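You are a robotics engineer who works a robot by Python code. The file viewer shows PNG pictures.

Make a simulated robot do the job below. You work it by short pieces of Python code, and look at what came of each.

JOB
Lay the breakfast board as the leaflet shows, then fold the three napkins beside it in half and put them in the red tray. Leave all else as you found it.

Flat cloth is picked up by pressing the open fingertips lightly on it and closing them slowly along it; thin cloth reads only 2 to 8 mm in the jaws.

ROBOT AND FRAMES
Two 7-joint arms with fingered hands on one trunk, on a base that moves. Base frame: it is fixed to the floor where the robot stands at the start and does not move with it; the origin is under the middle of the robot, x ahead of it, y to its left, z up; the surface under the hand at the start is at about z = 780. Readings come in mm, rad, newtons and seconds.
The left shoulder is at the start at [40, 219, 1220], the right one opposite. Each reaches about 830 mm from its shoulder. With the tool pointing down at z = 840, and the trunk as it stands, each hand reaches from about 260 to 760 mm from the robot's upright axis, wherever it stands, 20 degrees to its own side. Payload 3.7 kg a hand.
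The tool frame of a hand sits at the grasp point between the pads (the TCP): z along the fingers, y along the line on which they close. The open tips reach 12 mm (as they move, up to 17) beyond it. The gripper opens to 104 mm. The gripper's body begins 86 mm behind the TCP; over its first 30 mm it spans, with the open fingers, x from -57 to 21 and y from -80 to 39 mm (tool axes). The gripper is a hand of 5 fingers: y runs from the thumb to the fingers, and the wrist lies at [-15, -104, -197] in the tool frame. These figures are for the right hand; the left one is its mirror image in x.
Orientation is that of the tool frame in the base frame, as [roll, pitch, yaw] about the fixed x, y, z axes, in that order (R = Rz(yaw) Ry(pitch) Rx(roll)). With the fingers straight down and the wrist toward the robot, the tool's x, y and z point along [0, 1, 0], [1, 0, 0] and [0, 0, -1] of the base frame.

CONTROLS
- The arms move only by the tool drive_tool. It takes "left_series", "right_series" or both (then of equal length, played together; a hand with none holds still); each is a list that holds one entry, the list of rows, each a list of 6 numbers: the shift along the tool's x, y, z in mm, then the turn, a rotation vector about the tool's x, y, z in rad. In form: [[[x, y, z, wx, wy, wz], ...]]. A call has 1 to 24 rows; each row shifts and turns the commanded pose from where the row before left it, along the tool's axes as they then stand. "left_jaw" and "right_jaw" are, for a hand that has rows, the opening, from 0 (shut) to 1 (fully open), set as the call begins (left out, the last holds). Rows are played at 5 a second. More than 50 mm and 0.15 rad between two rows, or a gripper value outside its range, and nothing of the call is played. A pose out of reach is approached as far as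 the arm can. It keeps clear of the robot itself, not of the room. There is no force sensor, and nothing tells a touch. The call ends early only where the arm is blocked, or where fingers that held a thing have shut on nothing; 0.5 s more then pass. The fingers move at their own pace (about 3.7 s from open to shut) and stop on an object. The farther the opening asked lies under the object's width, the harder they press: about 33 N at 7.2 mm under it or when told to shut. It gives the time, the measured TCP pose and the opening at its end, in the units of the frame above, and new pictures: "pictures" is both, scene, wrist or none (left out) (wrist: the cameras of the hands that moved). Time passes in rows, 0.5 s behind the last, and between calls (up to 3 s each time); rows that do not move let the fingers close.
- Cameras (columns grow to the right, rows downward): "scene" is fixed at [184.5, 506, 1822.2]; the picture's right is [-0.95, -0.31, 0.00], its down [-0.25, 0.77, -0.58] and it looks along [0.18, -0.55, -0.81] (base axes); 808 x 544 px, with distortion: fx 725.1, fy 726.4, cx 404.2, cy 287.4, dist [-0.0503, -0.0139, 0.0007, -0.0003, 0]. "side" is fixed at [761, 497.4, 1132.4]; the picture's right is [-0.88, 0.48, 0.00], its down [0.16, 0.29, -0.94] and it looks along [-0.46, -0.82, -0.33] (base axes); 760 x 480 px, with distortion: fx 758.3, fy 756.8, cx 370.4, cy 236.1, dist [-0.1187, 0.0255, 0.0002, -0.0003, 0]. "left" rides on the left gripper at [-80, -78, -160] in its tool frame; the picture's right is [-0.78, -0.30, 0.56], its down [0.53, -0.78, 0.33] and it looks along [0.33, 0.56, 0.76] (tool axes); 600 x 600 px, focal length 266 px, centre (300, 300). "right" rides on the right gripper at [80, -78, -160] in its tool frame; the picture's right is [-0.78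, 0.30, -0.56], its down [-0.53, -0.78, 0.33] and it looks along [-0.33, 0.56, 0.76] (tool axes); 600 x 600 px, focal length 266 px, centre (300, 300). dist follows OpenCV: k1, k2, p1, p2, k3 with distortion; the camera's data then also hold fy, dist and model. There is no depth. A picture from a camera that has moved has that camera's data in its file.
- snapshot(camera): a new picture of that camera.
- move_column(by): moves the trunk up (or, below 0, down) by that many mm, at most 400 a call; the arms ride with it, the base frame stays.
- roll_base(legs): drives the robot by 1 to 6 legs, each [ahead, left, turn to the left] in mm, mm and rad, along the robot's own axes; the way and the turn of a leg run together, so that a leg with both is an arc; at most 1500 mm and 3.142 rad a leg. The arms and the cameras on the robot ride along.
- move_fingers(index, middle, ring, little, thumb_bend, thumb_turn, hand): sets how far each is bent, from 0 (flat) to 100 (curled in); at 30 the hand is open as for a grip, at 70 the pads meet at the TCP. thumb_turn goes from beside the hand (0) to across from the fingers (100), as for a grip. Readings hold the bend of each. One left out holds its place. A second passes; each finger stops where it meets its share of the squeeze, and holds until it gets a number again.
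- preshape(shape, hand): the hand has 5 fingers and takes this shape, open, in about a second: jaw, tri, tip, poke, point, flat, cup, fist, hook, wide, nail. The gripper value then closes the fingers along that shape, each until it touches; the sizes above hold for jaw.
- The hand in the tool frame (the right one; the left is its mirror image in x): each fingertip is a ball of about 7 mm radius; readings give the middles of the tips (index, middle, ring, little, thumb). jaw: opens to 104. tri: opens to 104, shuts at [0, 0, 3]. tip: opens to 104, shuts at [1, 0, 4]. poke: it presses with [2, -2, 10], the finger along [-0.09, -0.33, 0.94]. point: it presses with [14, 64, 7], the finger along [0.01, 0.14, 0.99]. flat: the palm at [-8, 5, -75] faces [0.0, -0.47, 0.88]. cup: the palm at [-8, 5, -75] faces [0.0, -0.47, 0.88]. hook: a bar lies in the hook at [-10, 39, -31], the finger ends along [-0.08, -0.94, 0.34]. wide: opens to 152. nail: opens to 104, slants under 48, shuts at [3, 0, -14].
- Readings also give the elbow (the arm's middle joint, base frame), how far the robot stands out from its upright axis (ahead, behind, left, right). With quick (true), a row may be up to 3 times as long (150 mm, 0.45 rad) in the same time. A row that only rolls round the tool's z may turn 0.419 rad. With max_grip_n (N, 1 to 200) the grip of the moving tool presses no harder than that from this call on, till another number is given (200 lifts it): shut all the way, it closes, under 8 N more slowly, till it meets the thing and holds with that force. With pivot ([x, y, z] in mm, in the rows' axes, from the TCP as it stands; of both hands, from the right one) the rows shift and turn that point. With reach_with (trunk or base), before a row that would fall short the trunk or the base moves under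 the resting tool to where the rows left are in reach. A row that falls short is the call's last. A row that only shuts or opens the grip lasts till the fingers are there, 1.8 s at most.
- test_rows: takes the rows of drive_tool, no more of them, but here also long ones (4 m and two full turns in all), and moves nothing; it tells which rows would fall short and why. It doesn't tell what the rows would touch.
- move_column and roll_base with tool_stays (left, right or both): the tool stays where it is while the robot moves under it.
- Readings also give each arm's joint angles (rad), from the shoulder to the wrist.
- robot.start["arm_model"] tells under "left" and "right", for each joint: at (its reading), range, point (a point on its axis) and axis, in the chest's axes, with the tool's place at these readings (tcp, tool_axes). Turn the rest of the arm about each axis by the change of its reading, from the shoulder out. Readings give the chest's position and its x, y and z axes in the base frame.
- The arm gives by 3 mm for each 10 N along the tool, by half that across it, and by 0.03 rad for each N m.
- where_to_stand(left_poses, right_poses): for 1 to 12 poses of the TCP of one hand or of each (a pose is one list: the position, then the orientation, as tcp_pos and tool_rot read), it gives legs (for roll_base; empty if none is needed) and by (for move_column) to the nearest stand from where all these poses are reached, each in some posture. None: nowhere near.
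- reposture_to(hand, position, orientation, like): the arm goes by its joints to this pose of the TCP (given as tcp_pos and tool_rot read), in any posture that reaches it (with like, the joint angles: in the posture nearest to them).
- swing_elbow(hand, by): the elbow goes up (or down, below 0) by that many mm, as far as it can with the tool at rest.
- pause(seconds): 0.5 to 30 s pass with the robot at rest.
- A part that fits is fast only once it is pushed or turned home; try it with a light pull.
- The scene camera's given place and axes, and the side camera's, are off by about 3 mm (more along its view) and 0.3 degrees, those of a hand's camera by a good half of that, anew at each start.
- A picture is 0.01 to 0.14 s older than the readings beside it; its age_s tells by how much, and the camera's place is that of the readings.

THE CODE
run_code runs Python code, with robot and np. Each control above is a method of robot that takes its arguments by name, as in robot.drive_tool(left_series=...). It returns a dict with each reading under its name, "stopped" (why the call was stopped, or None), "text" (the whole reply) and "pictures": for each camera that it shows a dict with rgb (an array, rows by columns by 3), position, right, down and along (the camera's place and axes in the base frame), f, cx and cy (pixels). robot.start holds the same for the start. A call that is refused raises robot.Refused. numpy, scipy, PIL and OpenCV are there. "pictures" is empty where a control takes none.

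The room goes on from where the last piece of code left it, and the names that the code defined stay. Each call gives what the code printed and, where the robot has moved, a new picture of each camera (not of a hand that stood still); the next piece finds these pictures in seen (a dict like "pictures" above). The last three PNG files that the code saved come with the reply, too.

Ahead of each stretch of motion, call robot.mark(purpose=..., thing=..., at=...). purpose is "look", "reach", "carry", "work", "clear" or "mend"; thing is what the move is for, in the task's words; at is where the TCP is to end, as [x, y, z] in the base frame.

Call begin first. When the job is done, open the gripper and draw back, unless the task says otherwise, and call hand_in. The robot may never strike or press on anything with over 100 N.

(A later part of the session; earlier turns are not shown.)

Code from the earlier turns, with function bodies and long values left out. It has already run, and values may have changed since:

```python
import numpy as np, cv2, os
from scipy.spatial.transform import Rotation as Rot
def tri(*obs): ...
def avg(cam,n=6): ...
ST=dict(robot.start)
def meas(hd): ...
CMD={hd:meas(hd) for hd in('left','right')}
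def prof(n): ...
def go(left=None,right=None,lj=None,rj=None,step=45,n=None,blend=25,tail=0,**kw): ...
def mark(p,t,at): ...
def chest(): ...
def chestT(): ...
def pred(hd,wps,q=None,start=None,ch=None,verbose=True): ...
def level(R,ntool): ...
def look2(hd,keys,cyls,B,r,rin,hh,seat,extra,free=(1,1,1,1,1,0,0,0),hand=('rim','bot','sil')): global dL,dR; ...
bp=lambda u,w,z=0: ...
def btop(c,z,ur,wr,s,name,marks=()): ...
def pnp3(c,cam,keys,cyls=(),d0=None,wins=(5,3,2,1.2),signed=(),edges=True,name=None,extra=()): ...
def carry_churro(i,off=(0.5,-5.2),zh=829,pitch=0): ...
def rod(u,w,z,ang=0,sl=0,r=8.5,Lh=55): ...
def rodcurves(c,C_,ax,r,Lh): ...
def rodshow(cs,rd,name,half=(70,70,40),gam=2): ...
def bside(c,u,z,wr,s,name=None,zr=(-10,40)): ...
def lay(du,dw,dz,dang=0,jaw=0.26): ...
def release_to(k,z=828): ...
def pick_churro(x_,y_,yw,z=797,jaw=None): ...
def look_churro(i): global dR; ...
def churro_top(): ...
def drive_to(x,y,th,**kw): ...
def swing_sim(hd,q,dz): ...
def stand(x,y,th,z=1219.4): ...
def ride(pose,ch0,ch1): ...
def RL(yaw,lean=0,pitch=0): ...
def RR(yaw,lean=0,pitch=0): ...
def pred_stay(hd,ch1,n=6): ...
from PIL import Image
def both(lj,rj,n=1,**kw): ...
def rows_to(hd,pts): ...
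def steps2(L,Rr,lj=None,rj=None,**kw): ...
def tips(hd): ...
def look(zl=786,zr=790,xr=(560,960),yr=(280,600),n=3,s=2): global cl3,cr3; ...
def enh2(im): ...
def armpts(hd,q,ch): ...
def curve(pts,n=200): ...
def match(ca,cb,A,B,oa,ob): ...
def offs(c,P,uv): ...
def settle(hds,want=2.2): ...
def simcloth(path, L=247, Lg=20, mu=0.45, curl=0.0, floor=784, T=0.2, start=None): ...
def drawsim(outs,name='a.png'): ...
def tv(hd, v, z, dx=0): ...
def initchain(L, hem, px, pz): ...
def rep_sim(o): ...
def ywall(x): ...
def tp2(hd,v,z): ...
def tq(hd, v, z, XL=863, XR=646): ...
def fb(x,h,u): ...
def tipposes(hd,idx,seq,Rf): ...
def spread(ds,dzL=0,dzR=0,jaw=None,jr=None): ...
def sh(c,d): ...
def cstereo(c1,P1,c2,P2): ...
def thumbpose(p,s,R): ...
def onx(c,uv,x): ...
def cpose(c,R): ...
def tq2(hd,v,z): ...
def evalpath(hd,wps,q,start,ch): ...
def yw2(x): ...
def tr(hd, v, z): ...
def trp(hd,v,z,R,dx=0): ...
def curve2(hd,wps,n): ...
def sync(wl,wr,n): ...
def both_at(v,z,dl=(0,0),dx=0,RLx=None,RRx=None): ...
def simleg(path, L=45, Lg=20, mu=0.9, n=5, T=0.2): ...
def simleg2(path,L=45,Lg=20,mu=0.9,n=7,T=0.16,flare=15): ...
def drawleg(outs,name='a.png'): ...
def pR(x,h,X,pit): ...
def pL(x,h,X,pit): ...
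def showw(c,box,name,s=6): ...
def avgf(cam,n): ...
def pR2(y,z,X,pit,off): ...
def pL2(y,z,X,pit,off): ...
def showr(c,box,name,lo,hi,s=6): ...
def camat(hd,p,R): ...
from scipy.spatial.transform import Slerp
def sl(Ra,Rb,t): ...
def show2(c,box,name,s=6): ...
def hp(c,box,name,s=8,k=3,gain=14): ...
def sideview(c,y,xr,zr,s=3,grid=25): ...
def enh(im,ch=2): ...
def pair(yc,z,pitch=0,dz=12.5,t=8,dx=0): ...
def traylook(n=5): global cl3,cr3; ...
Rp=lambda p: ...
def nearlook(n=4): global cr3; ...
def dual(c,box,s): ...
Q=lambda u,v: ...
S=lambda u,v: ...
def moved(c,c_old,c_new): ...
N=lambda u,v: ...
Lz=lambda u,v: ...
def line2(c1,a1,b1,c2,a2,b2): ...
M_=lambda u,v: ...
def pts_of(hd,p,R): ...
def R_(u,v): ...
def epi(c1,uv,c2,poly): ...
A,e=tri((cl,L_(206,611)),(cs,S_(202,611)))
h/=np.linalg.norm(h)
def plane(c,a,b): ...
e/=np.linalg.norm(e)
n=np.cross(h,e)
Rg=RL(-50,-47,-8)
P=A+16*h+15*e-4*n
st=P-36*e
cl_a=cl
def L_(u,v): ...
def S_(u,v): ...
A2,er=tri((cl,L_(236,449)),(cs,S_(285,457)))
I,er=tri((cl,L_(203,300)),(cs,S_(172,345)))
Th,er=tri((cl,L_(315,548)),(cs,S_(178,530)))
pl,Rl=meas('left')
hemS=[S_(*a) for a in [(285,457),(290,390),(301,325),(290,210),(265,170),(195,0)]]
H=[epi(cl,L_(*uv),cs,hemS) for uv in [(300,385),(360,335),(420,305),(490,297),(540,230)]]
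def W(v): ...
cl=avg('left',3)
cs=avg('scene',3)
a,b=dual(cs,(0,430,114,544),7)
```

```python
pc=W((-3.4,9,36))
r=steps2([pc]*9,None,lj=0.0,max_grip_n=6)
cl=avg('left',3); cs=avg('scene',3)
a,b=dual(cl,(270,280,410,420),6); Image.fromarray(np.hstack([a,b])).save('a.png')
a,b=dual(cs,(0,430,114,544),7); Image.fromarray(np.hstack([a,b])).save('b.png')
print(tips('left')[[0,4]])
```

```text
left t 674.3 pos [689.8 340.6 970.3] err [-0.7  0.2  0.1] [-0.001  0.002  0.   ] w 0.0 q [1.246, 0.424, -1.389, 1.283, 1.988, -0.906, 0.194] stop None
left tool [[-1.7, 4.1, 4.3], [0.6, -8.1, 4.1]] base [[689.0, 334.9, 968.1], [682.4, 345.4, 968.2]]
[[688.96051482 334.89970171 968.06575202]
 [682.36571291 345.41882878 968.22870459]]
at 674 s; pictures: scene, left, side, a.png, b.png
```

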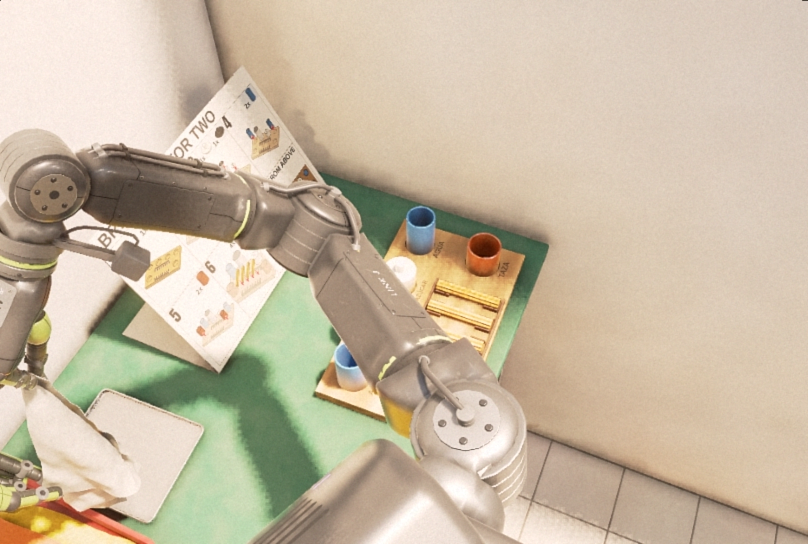

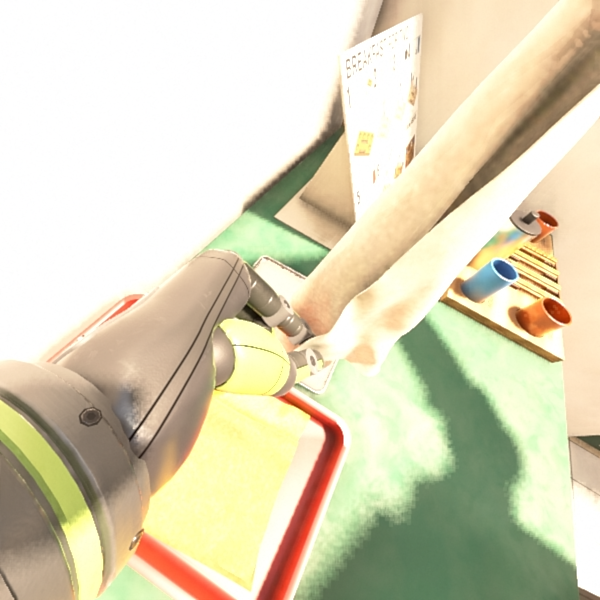

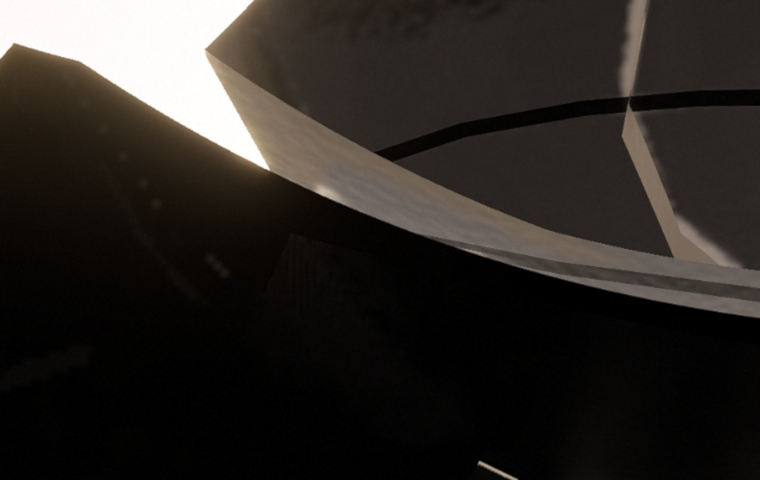

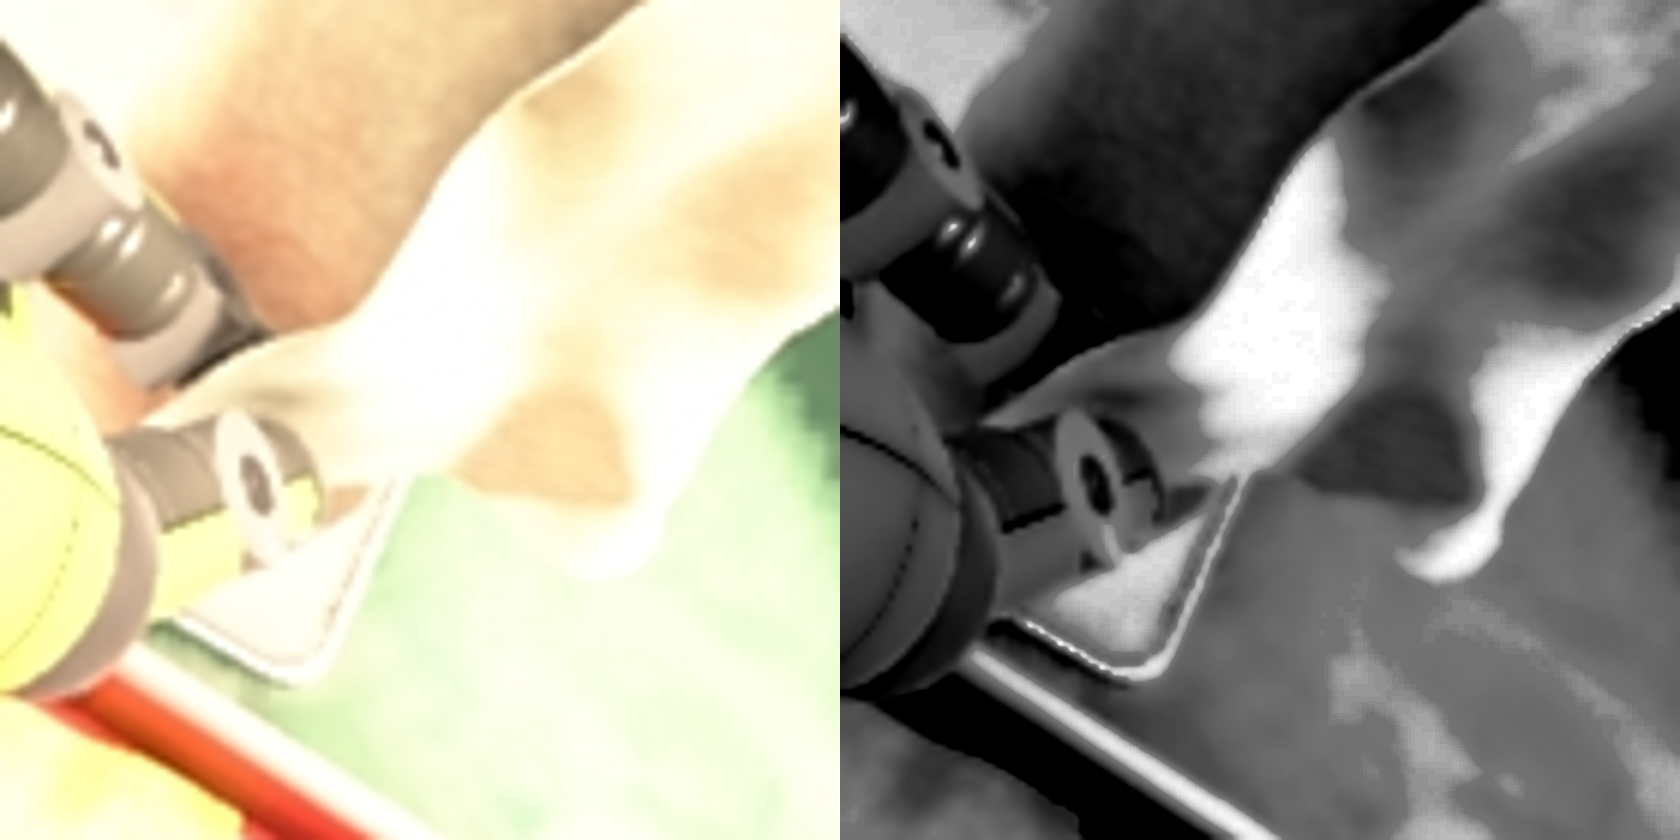

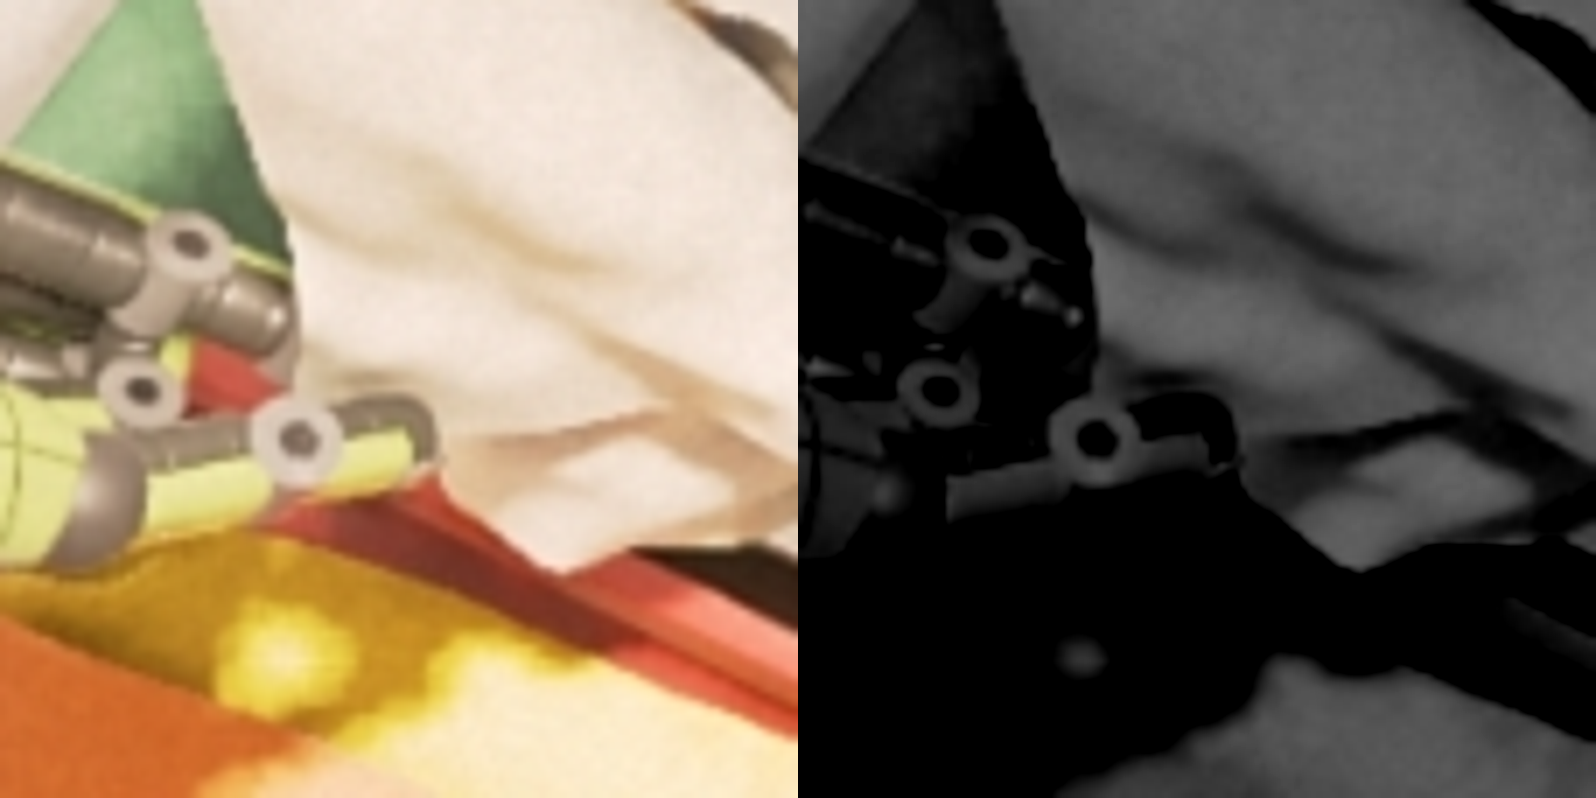

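```python
print([k for k in ST]); print(chestT()[0], ST.get('column'))
def two(yc,z,xl=862,sp=216,ll=20,lr=13,pitch=0):
    # yc: y of the hem at x=755 (left told)
    l=np.array([xl,yc-0.078*(xl-755),z]); xr=xl-sp
    r=np.array([xr+4,yc-0.078*(xr-755)+12,z+5])
    return (l,RL(-94.5,ll,0.5+pitch)),(r,RR(85.5,lr,0.4-pitch))
path=[(295,1085),(295,1040),(400,1000),(490,915),(430,870),(378,817)]
for dzc in (0,-60,-120):
    print('--- column',dzc)
    cp,cR=chestT(); ch=(cp+np.array([0,0,dzc]),cR)
    for hd,i in (('left',0),('right',1)):
        p0,R0_=meas(hd)
        wps=[two(*a)[i] for a in path]
        if hd=='left': wps=[(np.array([790,320,1010.]),RL(-72,-12,-3))]+wps
        pred(hd,wps,start=(p0+np.array([0,0,dzc]),R0_),ch=ch)
```

```text
['stopped', 'text', 'time', 'left_tcp_pos', 'left_tool_rot', 'left_width', 'left_shape', 'left_bend', 'left_fingertips', 'left_joint angles', 'left_elbow', 'right_tcp_pos', 'right_tool_rot', 'right_width', 'right_shape', 'right_bend', 'right_fingertips', 'right_joint angles', 'right_elbow', 'trunk travel left (down, up)', 'robot x, y, heading', 'stands out', 'chest position', 'chest axes', 'pictures', 'arm_model', "left joints allow a turn about the tool's z of", "right joints allow a turn about the tool's z of", 'stopped in row 3 (left hand)', 'stopped in row 1 (left hand)', 'stopped in row 9 (left hand)', 'stopped in row 7 (left hand)', 'stopped in row 4 (left hand)']
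[ 207.1  465.1 1218.6] None
--- column 0
[ 790.  320. 1010.] q [ 1.5   0.04 -1.41  0.67  1.86 -1.17 -0.49] elb [ 592.  619. 1198.] ey 619.0 740.0 ez 1126.0 margin j2 0.44 res 0.0
[ 862.  287. 1085.] q [ 1.63 -0.16 -1.35  0.34  1.82 -1.09 -1.19] elb [ 574.  558. 1242.] ey 558.0 619.0 ez 1198.0 margin j2 0.24 res 0.0
[ 862.  287. 1040.] q [ 1.55 -0.13 -1.38  0.41  1.8  -1.02 -1.19] elb [ 578.  567. 1216.] ey 558.0 567.0 ez 1216.0 margin j2 0.24 res 0.0
[ 862.  392. 1000.] q [ 1.45  0.28 -1.41  0.91  1.76 -0.95 -1.1 ] elb [ 595.  694. 1184.] ey 567.0 694.0 ez 1184.0 margin j2 0.27 res 0.0
[862. 482. 915.] q [ 1.28  0.47 -1.38  0.99  1.8  -0.88 -1.29] elb [ 577.  756. 1138.] ey 694.0 756.0 ez 1138.0 margin j2 0.68 res 0.0
[862. 422. 870.] q [ 1.23  0.27 -1.39  0.79  1.79 -0.81 -1.34] elb [ 580.  695. 1117.] ey 695.0 756.0 ez 1117.0 margin j2 0.68 res 0.0
[862. 370. 817.] q [ 1.18 -0.06 -1.31  0.25  1.87 -0.8  -1.65] elb [ 563.  591. 1103.] ey 591.0 695.0 ez 1101.0 margin j4 0.22 res 0.0
[ 650.  316. 1090.] q [ 1.21  0.62 -0.86  1.81  1.59 -1.45 -0.65] elb [ 433.   32. 1138.] ey 32.0 38.0 ez 1138.0 margin j6 0.39 res 0.0
[ 650.  316. 1045.] q [ 1.12  0.65 -0.89  1.83  1.53 -1.38 -0.7 ] elb [ 420.   29. 1115.] ey 29.0 32.0 ez 1115.0 margin j6 0.55 res 0.0
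[ 650.  421. 1005.] q [ 1.1   0.41 -1.03  1.81  1.3  -1.29 -0.52] elb [ 459.   91. 1092.] ey 29.0 91.0 ez 1092.0 margin j6 0.63 res 0.0
[650. 511. 920.] q [ 0.99  0.19 -1.19  1.64  1.07 -1.14 -0.47] elb [ 467.  160. 1052.] ey 91.0 160.0 ez 1052.0 margin j2 0.59 res 0.0
[650. 451. 875.] q [ 0.9   0.35 -1.18  1.66  1.12 -1.06 -0.62] elb [ 436.  115. 1036.] ey 115.0 160.0 ez 1036.0 margin j2 0.59 res 0.0
[650. 399. 822.] q [ 0.82  0.46 -1.18  1.6   1.19 -0.95 -0.81] elb [ 406.   87. 1024.] ey 87.0 115.0 ez 1024.0 margin j2 0.75 res 0.0
--- column -60
[ 790.  320. 1010.] q [ 1.6   0.03 -1.39  0.65  1.88 -1.25 -0.45] elb [ 592.  616. 1170.] ey 616.0 740.0 ez 1066.0 margin j2 0.43 res 0.0
[ 862.  287. 1085.] q [ 1.7  -0.31 -0.14  0.14  0.67 -1.28 -1.28] elb [ 557.  532. 1218.] ey 532.0 616.0 ez 1170.0 margin j2 0.10 res 4.9
[ 862.  287. 1040.] q [ 1.63 -0.31 -0.15  0.13  0.67 -1.21 -1.32] elb [ 560.  530. 1195.] ey 530.0 532.0 ez 1195.0 margin j2 0.09 res 4.9
[ 862.  392. 1000.] q [ 1.56 -0.15 -0.12  0.14  0.7  -1.26 -1.5 ] elb [ 582.  578. 1175.] ey 530.0 578.0 ez 1175.0 margin j2 0.09 res 43.7
[862. 482. 915.] q [ 0.98  0.12 -0.22  1.06  0.84 -1.52 -1.35] elb [554. 667. 999.] ey 578.0 667.0 ez 999.0 margin j4 0.11 res 54.6
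[862. 422. 870.] q [ 0.97  0.01 -0.27  0.91  0.78 -1.36 -1.37] elb [549. 631. 995.] ey 631.0 667.0 ez 995.0 margin j2 0.41 res 0.0
[862. 370. 817.] q [ 1.01 -0.1  -0.29  0.64  0.75 -1.15 -1.46] elb [ 547.  595. 1007.] ey 595.0 631.0 ez 995.0 margin j2 0.30 res 0.0
[ 650.  316. 1090.] q [ 1.35  0.58 -0.82  1.75  1.66 -1.55 -0.61] elb [ 450.   40. 1112.] ey 38.0 40.0 ez 1112.0 margin j6 0.39 res 0.0
[ 650.  316. 1045.] q [ 1.25  0.62 -0.85  1.8   1.61 -1.48 -0.64] elb [ 437.   33. 1086.] ey 33.0 40.0 ez 1086.0 margin j6 0.46 res 0.0
[ 650.  421. 1005.] q [ 1.23  0.39 -0.99  1.8   1.4  -1.37 -0.46] elb [ 475.   94. 1068.] ey 33.0 94.0 ez 1068.0 margin j6 0.53 res 0.0
[650. 511. 920.] q [ 1.11  0.19 -1.16  1.68  1.16 -1.22 -0.4 ] elb [ 486.  157. 1027.] ey 94.0 157.0 ez 1027.0 margin j2 0.59 res 0.0
[650. 451. 875.] q [ 1.02  0.36 -1.16  1.74  1.19 -1.15 -0.53] elb [ 454.  109. 1005.] ey 109.0 157.0 ez 1005.0 margin j2 0.59 res 0.0
[650. 399. 822.] q [ 0.91  0.49 -1.16  1.72  1.22 -1.05 -0.7 ] elb [420.  76. 989.] ey 76.0 109.0 ez 989.0 margin j2 0.76 res 0.0
--- column -120
[ 790.  320. 1010.] q [ 1.7  -0.02 -1.36  0.54  1.92 -1.36 -0.46] elb [ 586.  601. 1144.] ey 601.0 740.0 ez 1006.0 margin j2 0.38 res 0.0
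[ 862.  287. 1085.] q [ 1.81 -0.33  0.41  0.13  0.15 -1.37 -1.27] elb [ 551.  535. 1188.] ey 531.0 601.0 ez 1144.0 margin j4 0.03 res 24.7
[ 862.  287. 1040.] q [ 1.74 -0.34  0.41  0.13  0.14 -1.31 -1.31] elb [ 556.  533. 1167.] ey 533.0 535.0 ez 1167.0 margin j2 0.06 res 18.2
[ 862.  392. 1000.] q [ 1.68 -0.18  0.43  0.13  0.16 -1.36 -1.48] elb [ 578.  580. 1150.] ey 533.0 580.0 ez 1150.0 margin j2 0.06 res 37.5
[862. 482. 915.] q [ 1.53 -0.02  0.46  0.13  0.2  -1.33 -1.7 ] elb [ 594.  627. 1103.] ey 580.0 627.0 ez 1103.0 margin j4 0.09 res 64.5
[862. 422. 870.] q [ 1.45 -0.13  0.45  0.13  0.18 -1.2  -1.66] elb [ 586.  594. 1077.] ey 594.0 627.0 ez 1077.0 margin j4 0.09 res 64.5
[862. 370. 817.] q [ 1.35 -0.21  0.44  0.13  0.17 -1.08 -1.65] elb [ 575.  568. 1049.] ey 568.0 594.0 ez 1049.0 margin j4 0.10 res 51.4
[ 650.  316. 1090.] q [ 1.49  0.53 -0.8   1.65  1.72 -1.64 -0.58] elb [ 463.   52. 1089.] ey 38.0 52.0 ez 1073.0 margin j6 0.37 res 0.0
[ 650.  316. 1045.] q [ 1.38  0.57 -0.82  1.73  1.68 -1.57 -0.6 ] elb [ 453.   42. 1061.] ey 42.0 52.0 ez 1061.0 margin j6 0.37 res 0.0
[ 650.  421. 1005.] q [ 1.36  0.36 -0.95  1.76  1.49 -1.45 -0.42] elb [ 489.  100. 1046.] ey 42.0 100.0 ez 1046.0 margin j6 0.44 res 0.0
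[650. 511. 920.] q [ 1.24  0.17 -1.13  1.69  1.26 -1.29 -0.35] elb [ 502.  159. 1005.] ey 100.0 159.0 ez 1005.0 margin j6 0.56 res 0.0
[650. 451. 875.] q [ 1.13  0.35 -1.12  1.78  1.27 -1.23 -0.46] elb [471. 107. 978.] ey 107.0 159.0 ez 978.0 margin j2 0.58 res 0.0
[650. 399. 822.] q [ 1.02  0.5  -1.12  1.79  1.29 -1.14 -0.62] elb [434.  70. 956.] ey 70.0 107.0 ez 956.0 margin j4 0.72 res 0.0
at 674 s; pictures: none, as the robot has not moved
```

```python
off=np.array([4,12,5.])
pl0,Rl0=CMD['left']; pr0,Rr0=CMD['right']
(lE,RlE),(rE,RrE)=two(297,1092,sp=214,ll=23)
v0=pl0-(pr0-off); v1=lE-(rE-off); d0,d1=np.linalg.norm(v0),np.linalg.norm(v1); print(d0,d1)
N=16; u=prof(N); print(np.round(u,2))
om=np.arccos(v0@v1/d0/d1)
sl=Slerp([0,1],Rot.from_matrix([Rl0,RlE])); sr=Slerp([0,1],Rot.from_matrix([Rr0,RrE]))
Lp=[];Rp=[]
for t in np.clip(u,0,1):
    dirv=(np.sin((1-t)*om)*v0/d0+np.sin(t*om)*v1/d1)/np.sin(om)
    d=d0+(d1-d0)*t-14*np.sin(np.pi*t)
    rr=pr0+(rE-pr0)*t**1.5
    Lp.append((tuple(rr-off+dirv*d),sl(t).as_matrix())); Rp.append((tuple(rr),sr(t).as_matrix()))
print([np.round(a[0]).tolist() for a in Lp])
pred('left',[(np.array(a),b) for a,b in Lp[3::4]])
mark('work','white napkin',lE)
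r=steps2(Lp,Rp)
```

```text
221.7742399375982 214.6500008478919
[0.02 0.07 0.14 0.21 0.29 0.36 0.43 0.5  0.57 0.64 0.71 0.79 0.86 0.93
 0.98 1.  ]
[[697.0, 339.0, 972.0], [711.0, 337.0, 977.0], [730.0, 333.0, 984.0], [747.0, 330.0, 991.0], [764.0, 326.0, 998.0], [779.0, 323.0, 1006.0], [793.0, 319.0, 1015.0], [806.0, 315.0, 1023.0], [818.0, 311.0, 1032.0], [828.0, 308.0, 1041.0], [838.0, 304.0, 1050.0], [846.0, 300.0, 1060.0], [853.0, 296.0, 1070.0], [859.0, 292.0, 1081.0], [861.0, 290.0, 1088.0], [862.0, 289.0, 1092.0]]
[747. 330. 991.] q [ 1.35  0.26 -1.37  0.98  1.95 -1.04 -0.13] elb [ 591.  688. 1155.] ey 688.0 740.0 ez 1126.0 margin j2 0.66 res 0.0
[ 806.  315. 1023.] q [ 1.48  0.06 -1.35  0.65  1.89 -1.12 -0.55] elb [ 593.  624. 1194.] ey 624.0 688.0 ez 1155.0 margin j2 0.46 res 0.0
[ 846.  300. 1060.] q [ 1.58 -0.08 -1.36  0.44  1.83 -1.1  -0.93] elb [ 583.  582. 1226.] ey 582.0 624.0 ez 1194.0 margin j2 0.32 res 0.0
[ 862.  289. 1092.] q [ 1.63 -0.07 -1.38  0.54  1.77 -1.03 -1.09] elb [ 584.  586. 1240.] ey 582.0 586.0 ez 1226.0 margin j2 0.32 res 0.0
left t 678.7 pos [ 862.   290.1 1093.1] err [0.  1.4 1.1] [-0.005 -0.    -0.   ] w 0.0 q [1.613, -0.04, -1.34, 0.595, 1.714, -1.035, -1.061] stop None
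right t 678.7 pos [ 651.4  316.9 1097.1] err [-0.6 -0.4  0.1] [ 0.002  0.007 -0.002] w 0.0 q [1.229, 0.609, -0.848, 1.803, 1.592, -1.473, -0.639] stop None
at 679 s; pictures: scene, right, left, side
```

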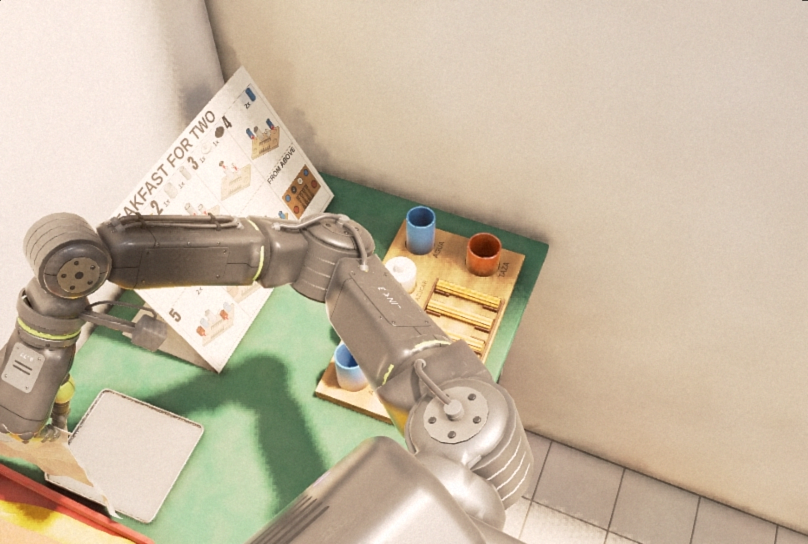

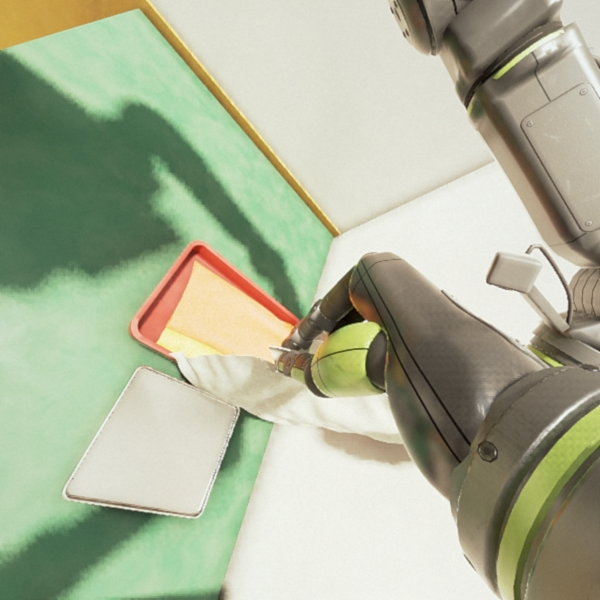

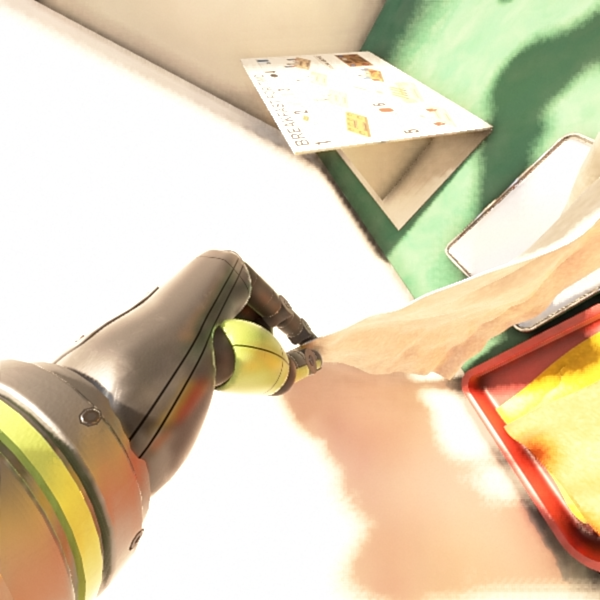

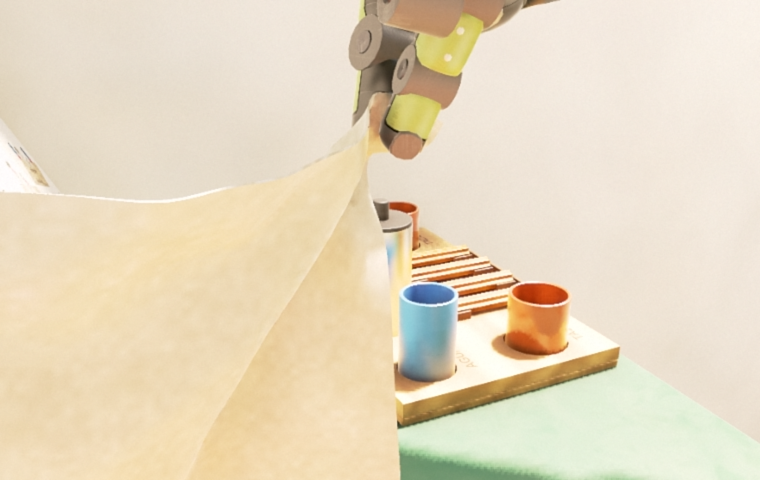

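```python
cl=avg('left',3); cs=avg('scene',3); cr=avg('right',3); cd=avg('side',2)
a,b=dual(cl,(280,120,600,400),3); Image.fromarray(np.hstack([a,b])).save('a.png')
a,b=dual(cr,(150,320,420,470),5); Image.fromarray(np.vstack([a,b])).save('b.png')
a,b=dual(cs,(0,400,160,544),5); Image.fromarray(np.vstack([np.hstack([a,b]),np.pad(np.array(Image.fromarray(cd['rgb']).resize((950,600))),((0,0),(0,650),(0,0)))])).save('c.png')
print(cl['position'],cr['position'])
```

```text
[ 732.1  378.9 1207.9] [ 533.   247.2 1234.8]
at 679 s; pictures: a.png, b.png, c.png
```

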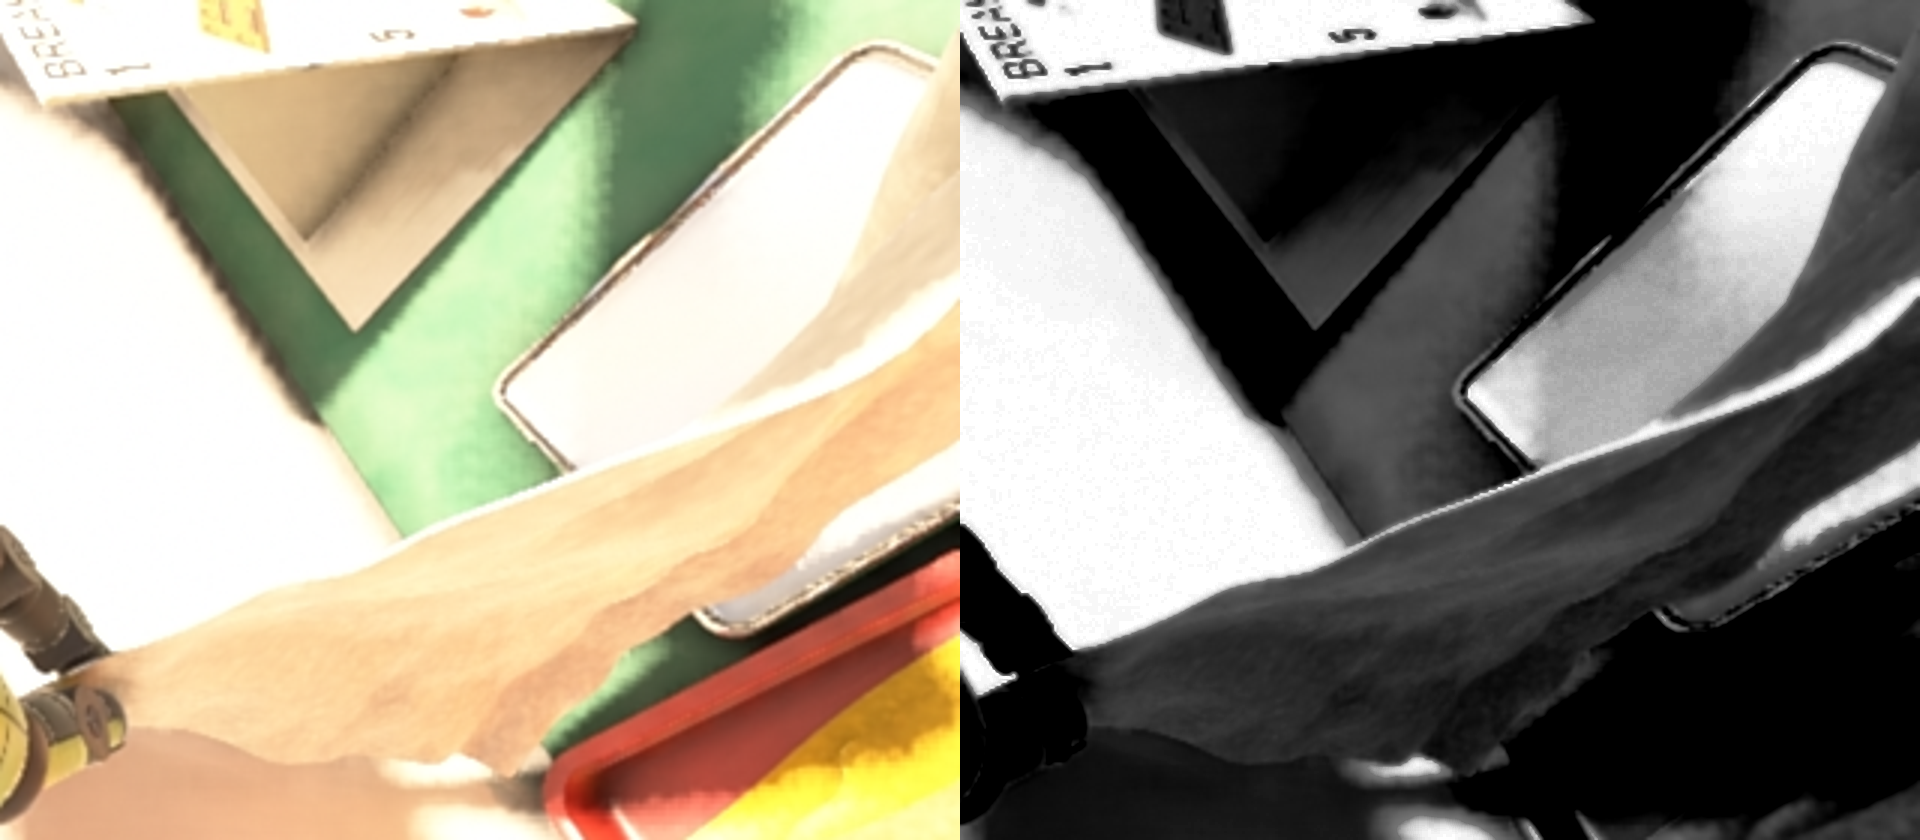

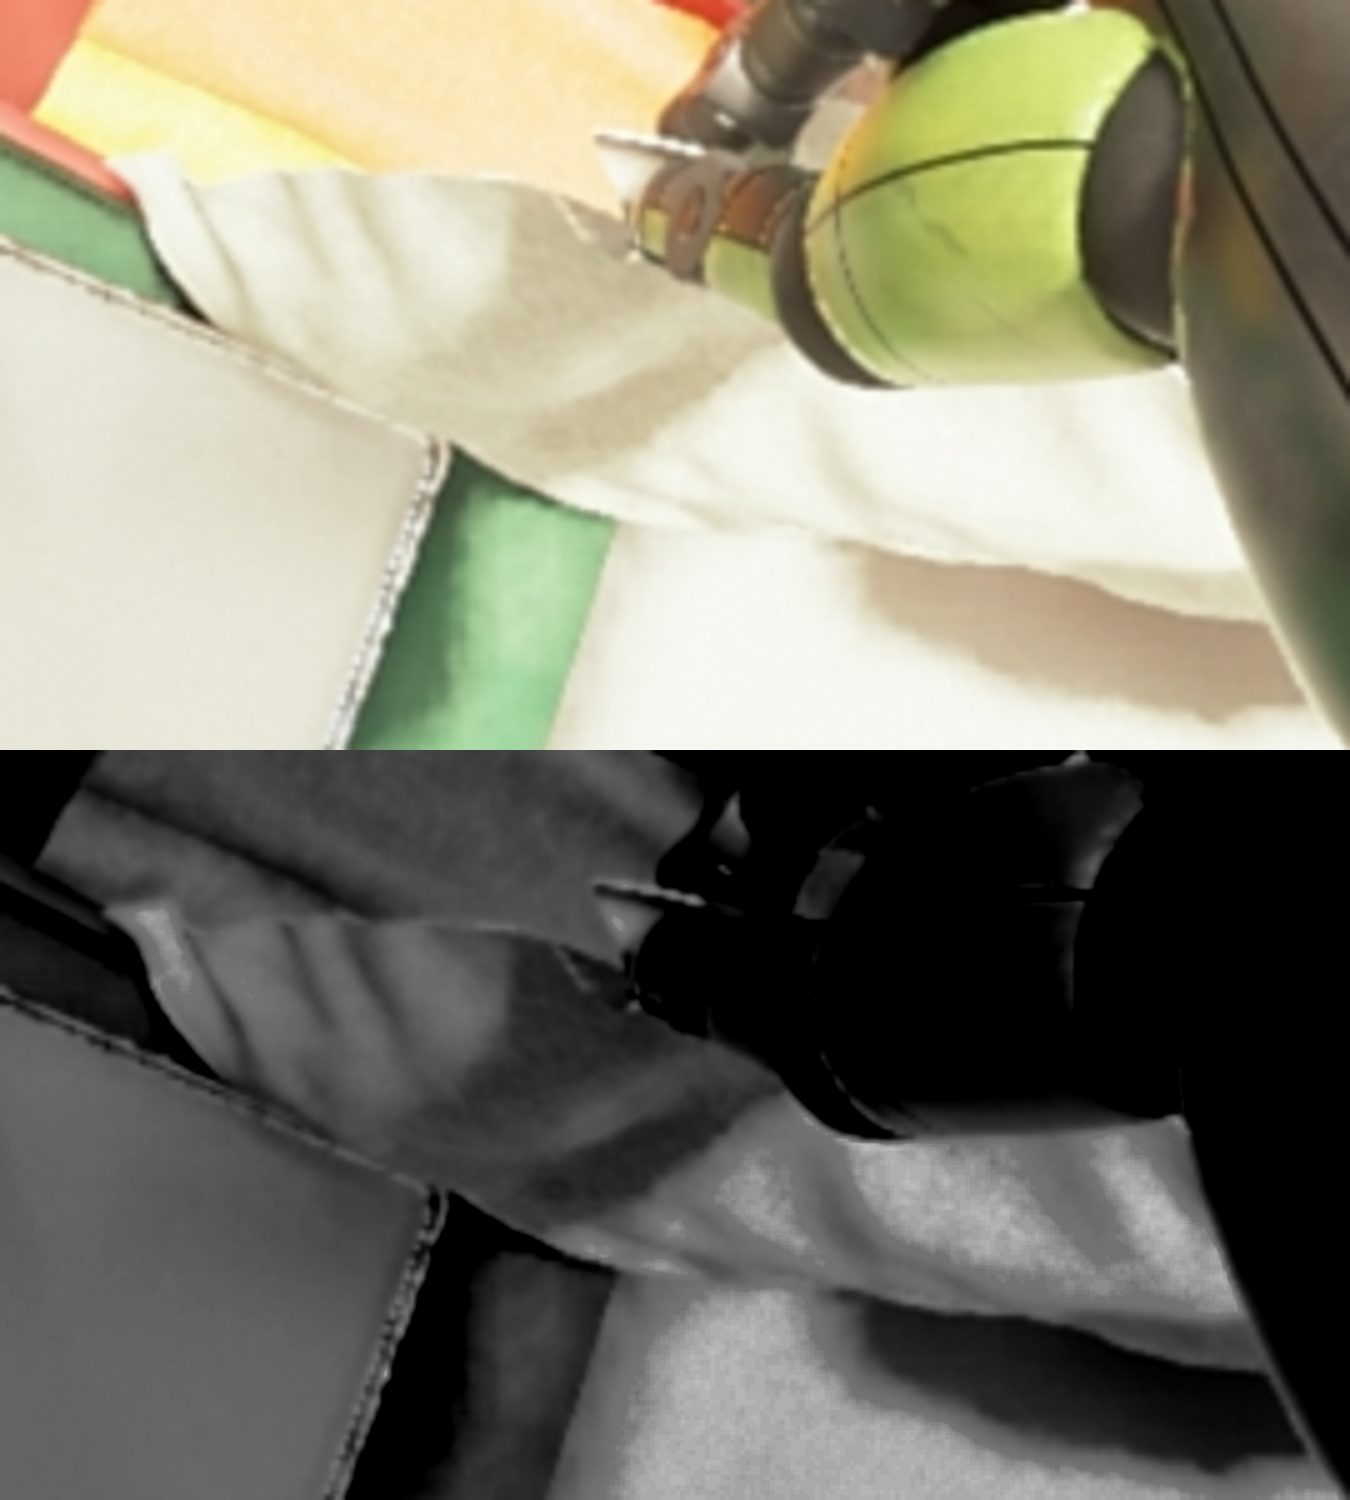

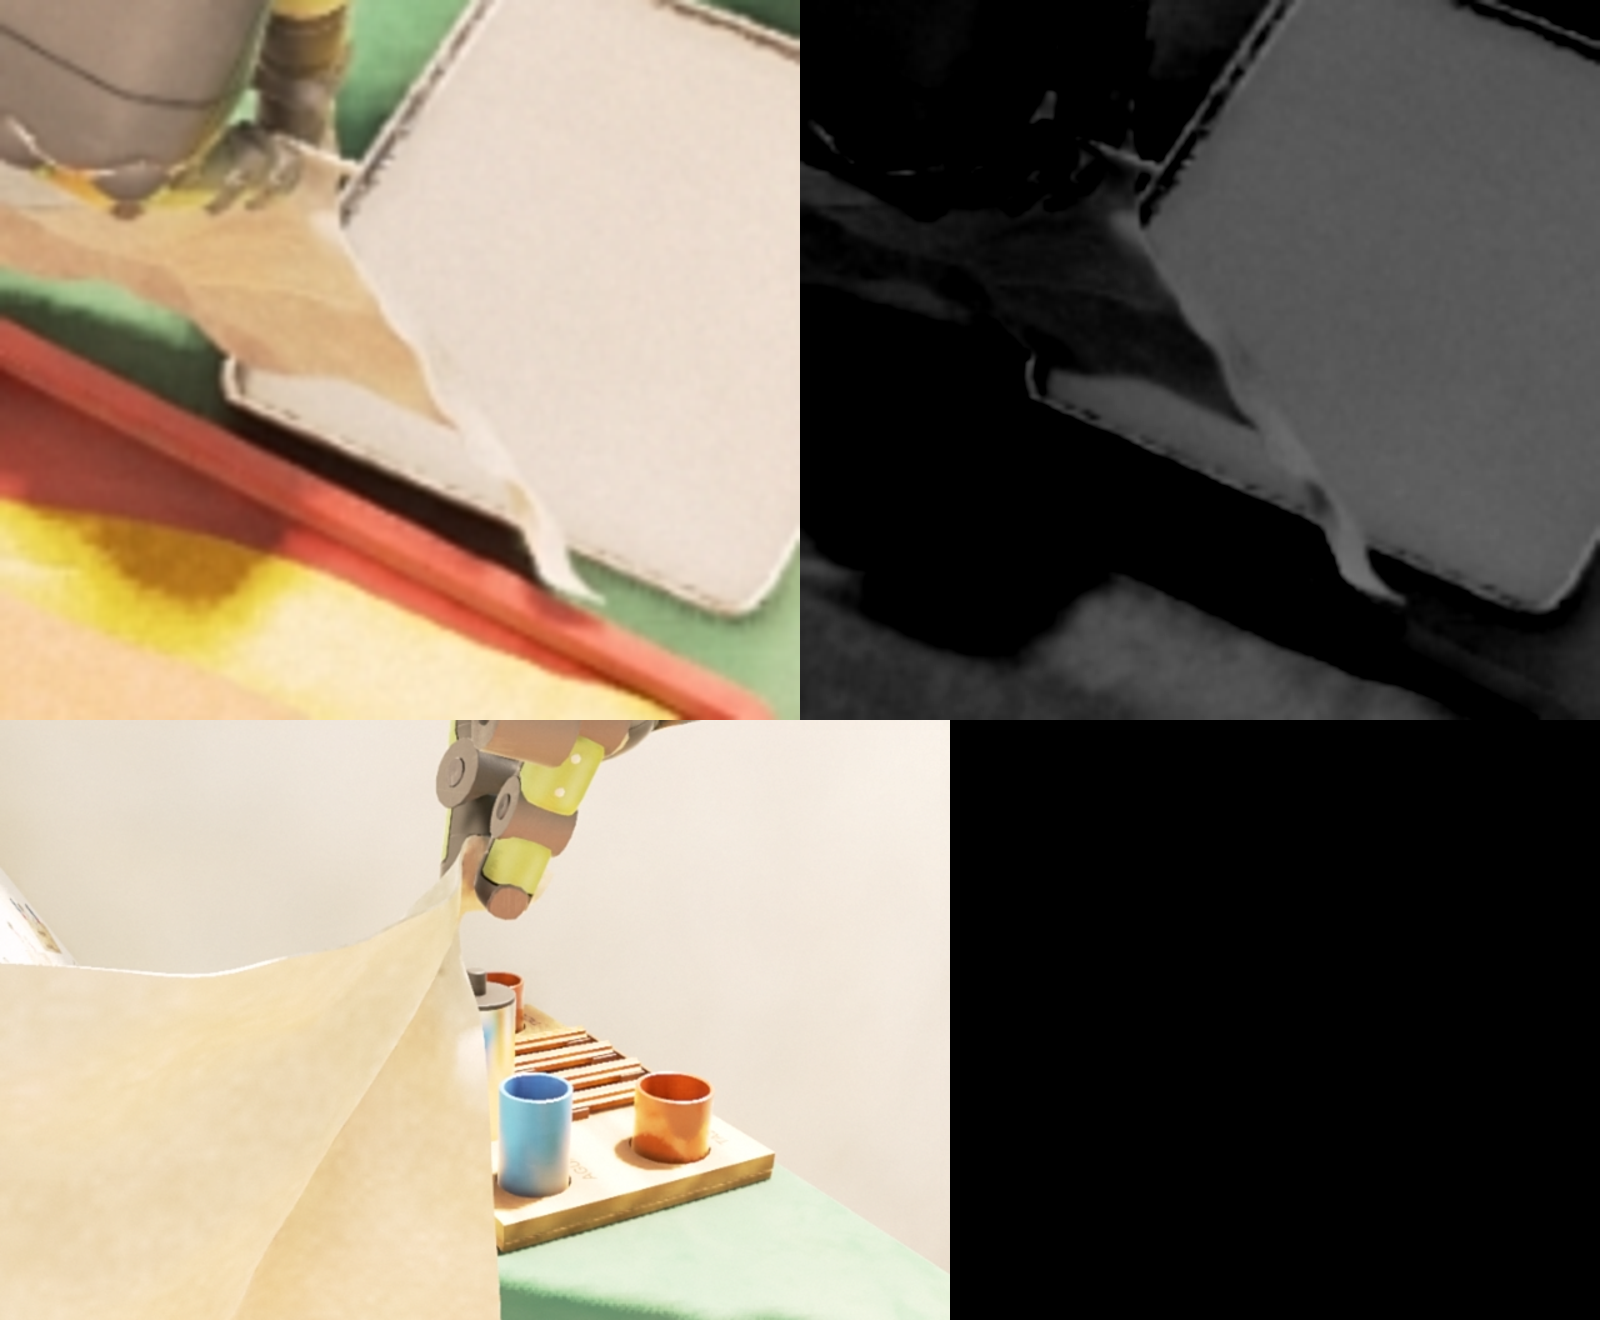

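```python
def L_(u,v): return (280+u/3-0.33,120+v/3-0.33)
def S_(u,v): return (0+u/5-0.4,400+v/5-0.4)
def R_(u,v): return (150+u/5-0.4,320+v/5-0.4)
print('near bottom',tri((cs,S_(603,601)),(cr,R_(106,163))))
botR=[R_(*a) for a in [(106,163),(135,200),(165,270),(220,330),(330,385),(450,443),(540,495),(620,522),(720,532),(830,540),(950,562),(1100,585),(1270,622)]]
for uv in [(545,745),(520,772),(590,700),(625,655),(700,612),(795,570),(830,520),(900,478),(955,448),(440,760),(330,762),(240,752)]:
    print('L',uv,epi(cl,L_(*uv),cr,botR)[:2])
for uv in [(545,585),(510,500),(450,425),(350,378),(240,355),(190,315),(120,282),(30,275)]:
    print('S',uv,epi(cs,S_(*uv),cr,botR)[:2])
topL=[L_(*a) for a in [(110,655),(200,620),(300,585),(380,555),(440,520),(570,475),(700,420),(800,340),(860,240),(900,130),(935,70)]]
for uv in [(2,192),(80,196),(150,200),(220,188),(280,177)]:
    print('top',uv,epi(cd,uv,cl,topL)[:2])
```

```text
near bottom (array([644.5, 332.8, 859.8]), [1.8, 2.0])
L (545, 745) (0.0, array([879.2, 303. , 848. ]))
L (520, 772) (0.2, array([895.6, 306. , 846.4]))
L (590, 700) (0.2, array([851.7, 299.4, 852.5]))
L (625, 655) (0.0, array([826.4, 296.8, 867. ]))
L (700, 612) (0.0, array([798.9, 298.5, 864.4]))
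L (795, 570) (0.30000000000000004, array([771.1, 302.6, 857.5]))
L (830, 520) (0.1, array([752.6, 300.4, 874.7]))
L (900, 478) (0.0, array([733.4, 301.5, 874. ]))
L (955, 448) (0.4, array([720.2, 302.7, 872.6]))
L (440, 760) (0.2, array([878.3, 306.2, 931.9]))
L (330, 762) (0.5, array([877.7, 304.3, 991.7]))
L (240, 752) (0.30000000000000004, array([ 871.2,  302.7, 1036.9]))
S (545, 585) (0.0, array([670.5, 329.3, 837.3]))
S (510, 500) (0.2, array([685.7, 313.9, 850.1]))
S (450, 425) (0.2, array([703.4, 304.4, 868.2]))
S (350, 378) (0.4, array([737. , 302.1, 869.6]))
S (240, 355) (0.30000000000000004, array([780.5, 302.8, 852.8]))
S (190, 315) (0.0, array([794.8, 299.4, 862.5]))
S (120, 282) (0.2, array([820.7, 297.2, 860.8]))
S (30, 275) (0.0, array([858.7, 300.4, 844.2]))
top (2, 192) (0.8999999999999999, array([ 756.4,  326.4, 1088.6]))
top (80, 196) (0.4, array([ 741.1,  331.9, 1086.8]))
top (150, 200) (0.30000000000000004, array([ 725.9,  330.9, 1083.4]))
top (220, 188) (0.2, array([ 705.7,  319.4, 1080.5]))
top (280, 177) (43.400000000000006, array([ 694.4,  318.4, 1081.1]))
at 679 s; pictures: none, as the robot has not moved
```

```python
def tw(yc,z,**k):
    k.setdefault('sp',222); k.setdefault('ll',23); return two(yc,z,**k)
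wp=[tw(286,1060),tw(290,1036),tw(335,1028),tw(385,1010),tw(412,998)]
pred('left',[w[0] for w in wp]); 
A_,B_=sync([w[0] for w in wp],[w[1] for w in wp],20)
mark('work','white napkin',wp[-1][0][0])
r=steps2([(tuple(p),R) for p,R in A_]+[(tuple(A_[-1][0]),A_[-1][1])]*2,[(tuple(p),R) for p,R in B_]+[(tuple(B_[-1][0]),B_[-1][1])]*2)
```

```text
[ 862.  278. 1060.] q [ 1.56 -0.1  -1.35  0.51  1.71 -0.99 -1.11] elb [ 582.  574. 1221.] ey 574.0 590.0 ez 1221.0 margin j2 0.30 res 0.0
[ 862.  282. 1036.] q [ 1.52 -0.08 -1.36  0.55  1.7  -0.95 -1.11] elb [ 584.  582. 1207.] ey 574.0 582.0 ez 1207.0 margin j2 0.30 res 0.0
[ 862.  327. 1028.] q [ 1.49  0.11 -1.38  0.79  1.67 -0.94 -1.04] elb [ 595.  639. 1197.] ey 582.0 639.0 ez 1197.0 margin j2 0.33 res 0.0
[ 862.  377. 1010.] q [ 1.44  0.27 -1.38  0.96  1.67 -0.92 -1.04] elb [ 596.  690. 1184.] ey 639.0 690.0 ez 1184.0 margin j2 0.51 res 0.0
[862. 404. 998.] q [ 1.42  0.34 -1.38  1.02  1.68 -0.92 -1.07] elb [ 593.  714. 1176.] ey 690.0 714.0 ez 1176.0 margin j2 0.67 res 0.0
left t 684.7 pos [861.  403.6 998.8] err [-1.  -0.1  0.8] [-0.007 -0.     0.   ] w 0.0 q [1.443, 0.356, -1.424, 1.038, 1.719, -0.89, -1.058] stop None
right t 684.7 pos [ 644.   432.4 1002.6] err [ 0.  -0.6 -0.4] [ 0.004  0.007 -0.002] w 0.0 q [1.1, 0.391, -1.051, 1.827, 1.283, -1.288, -0.473] stop None
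at 685 s; pictures: scene, right, left, side
```

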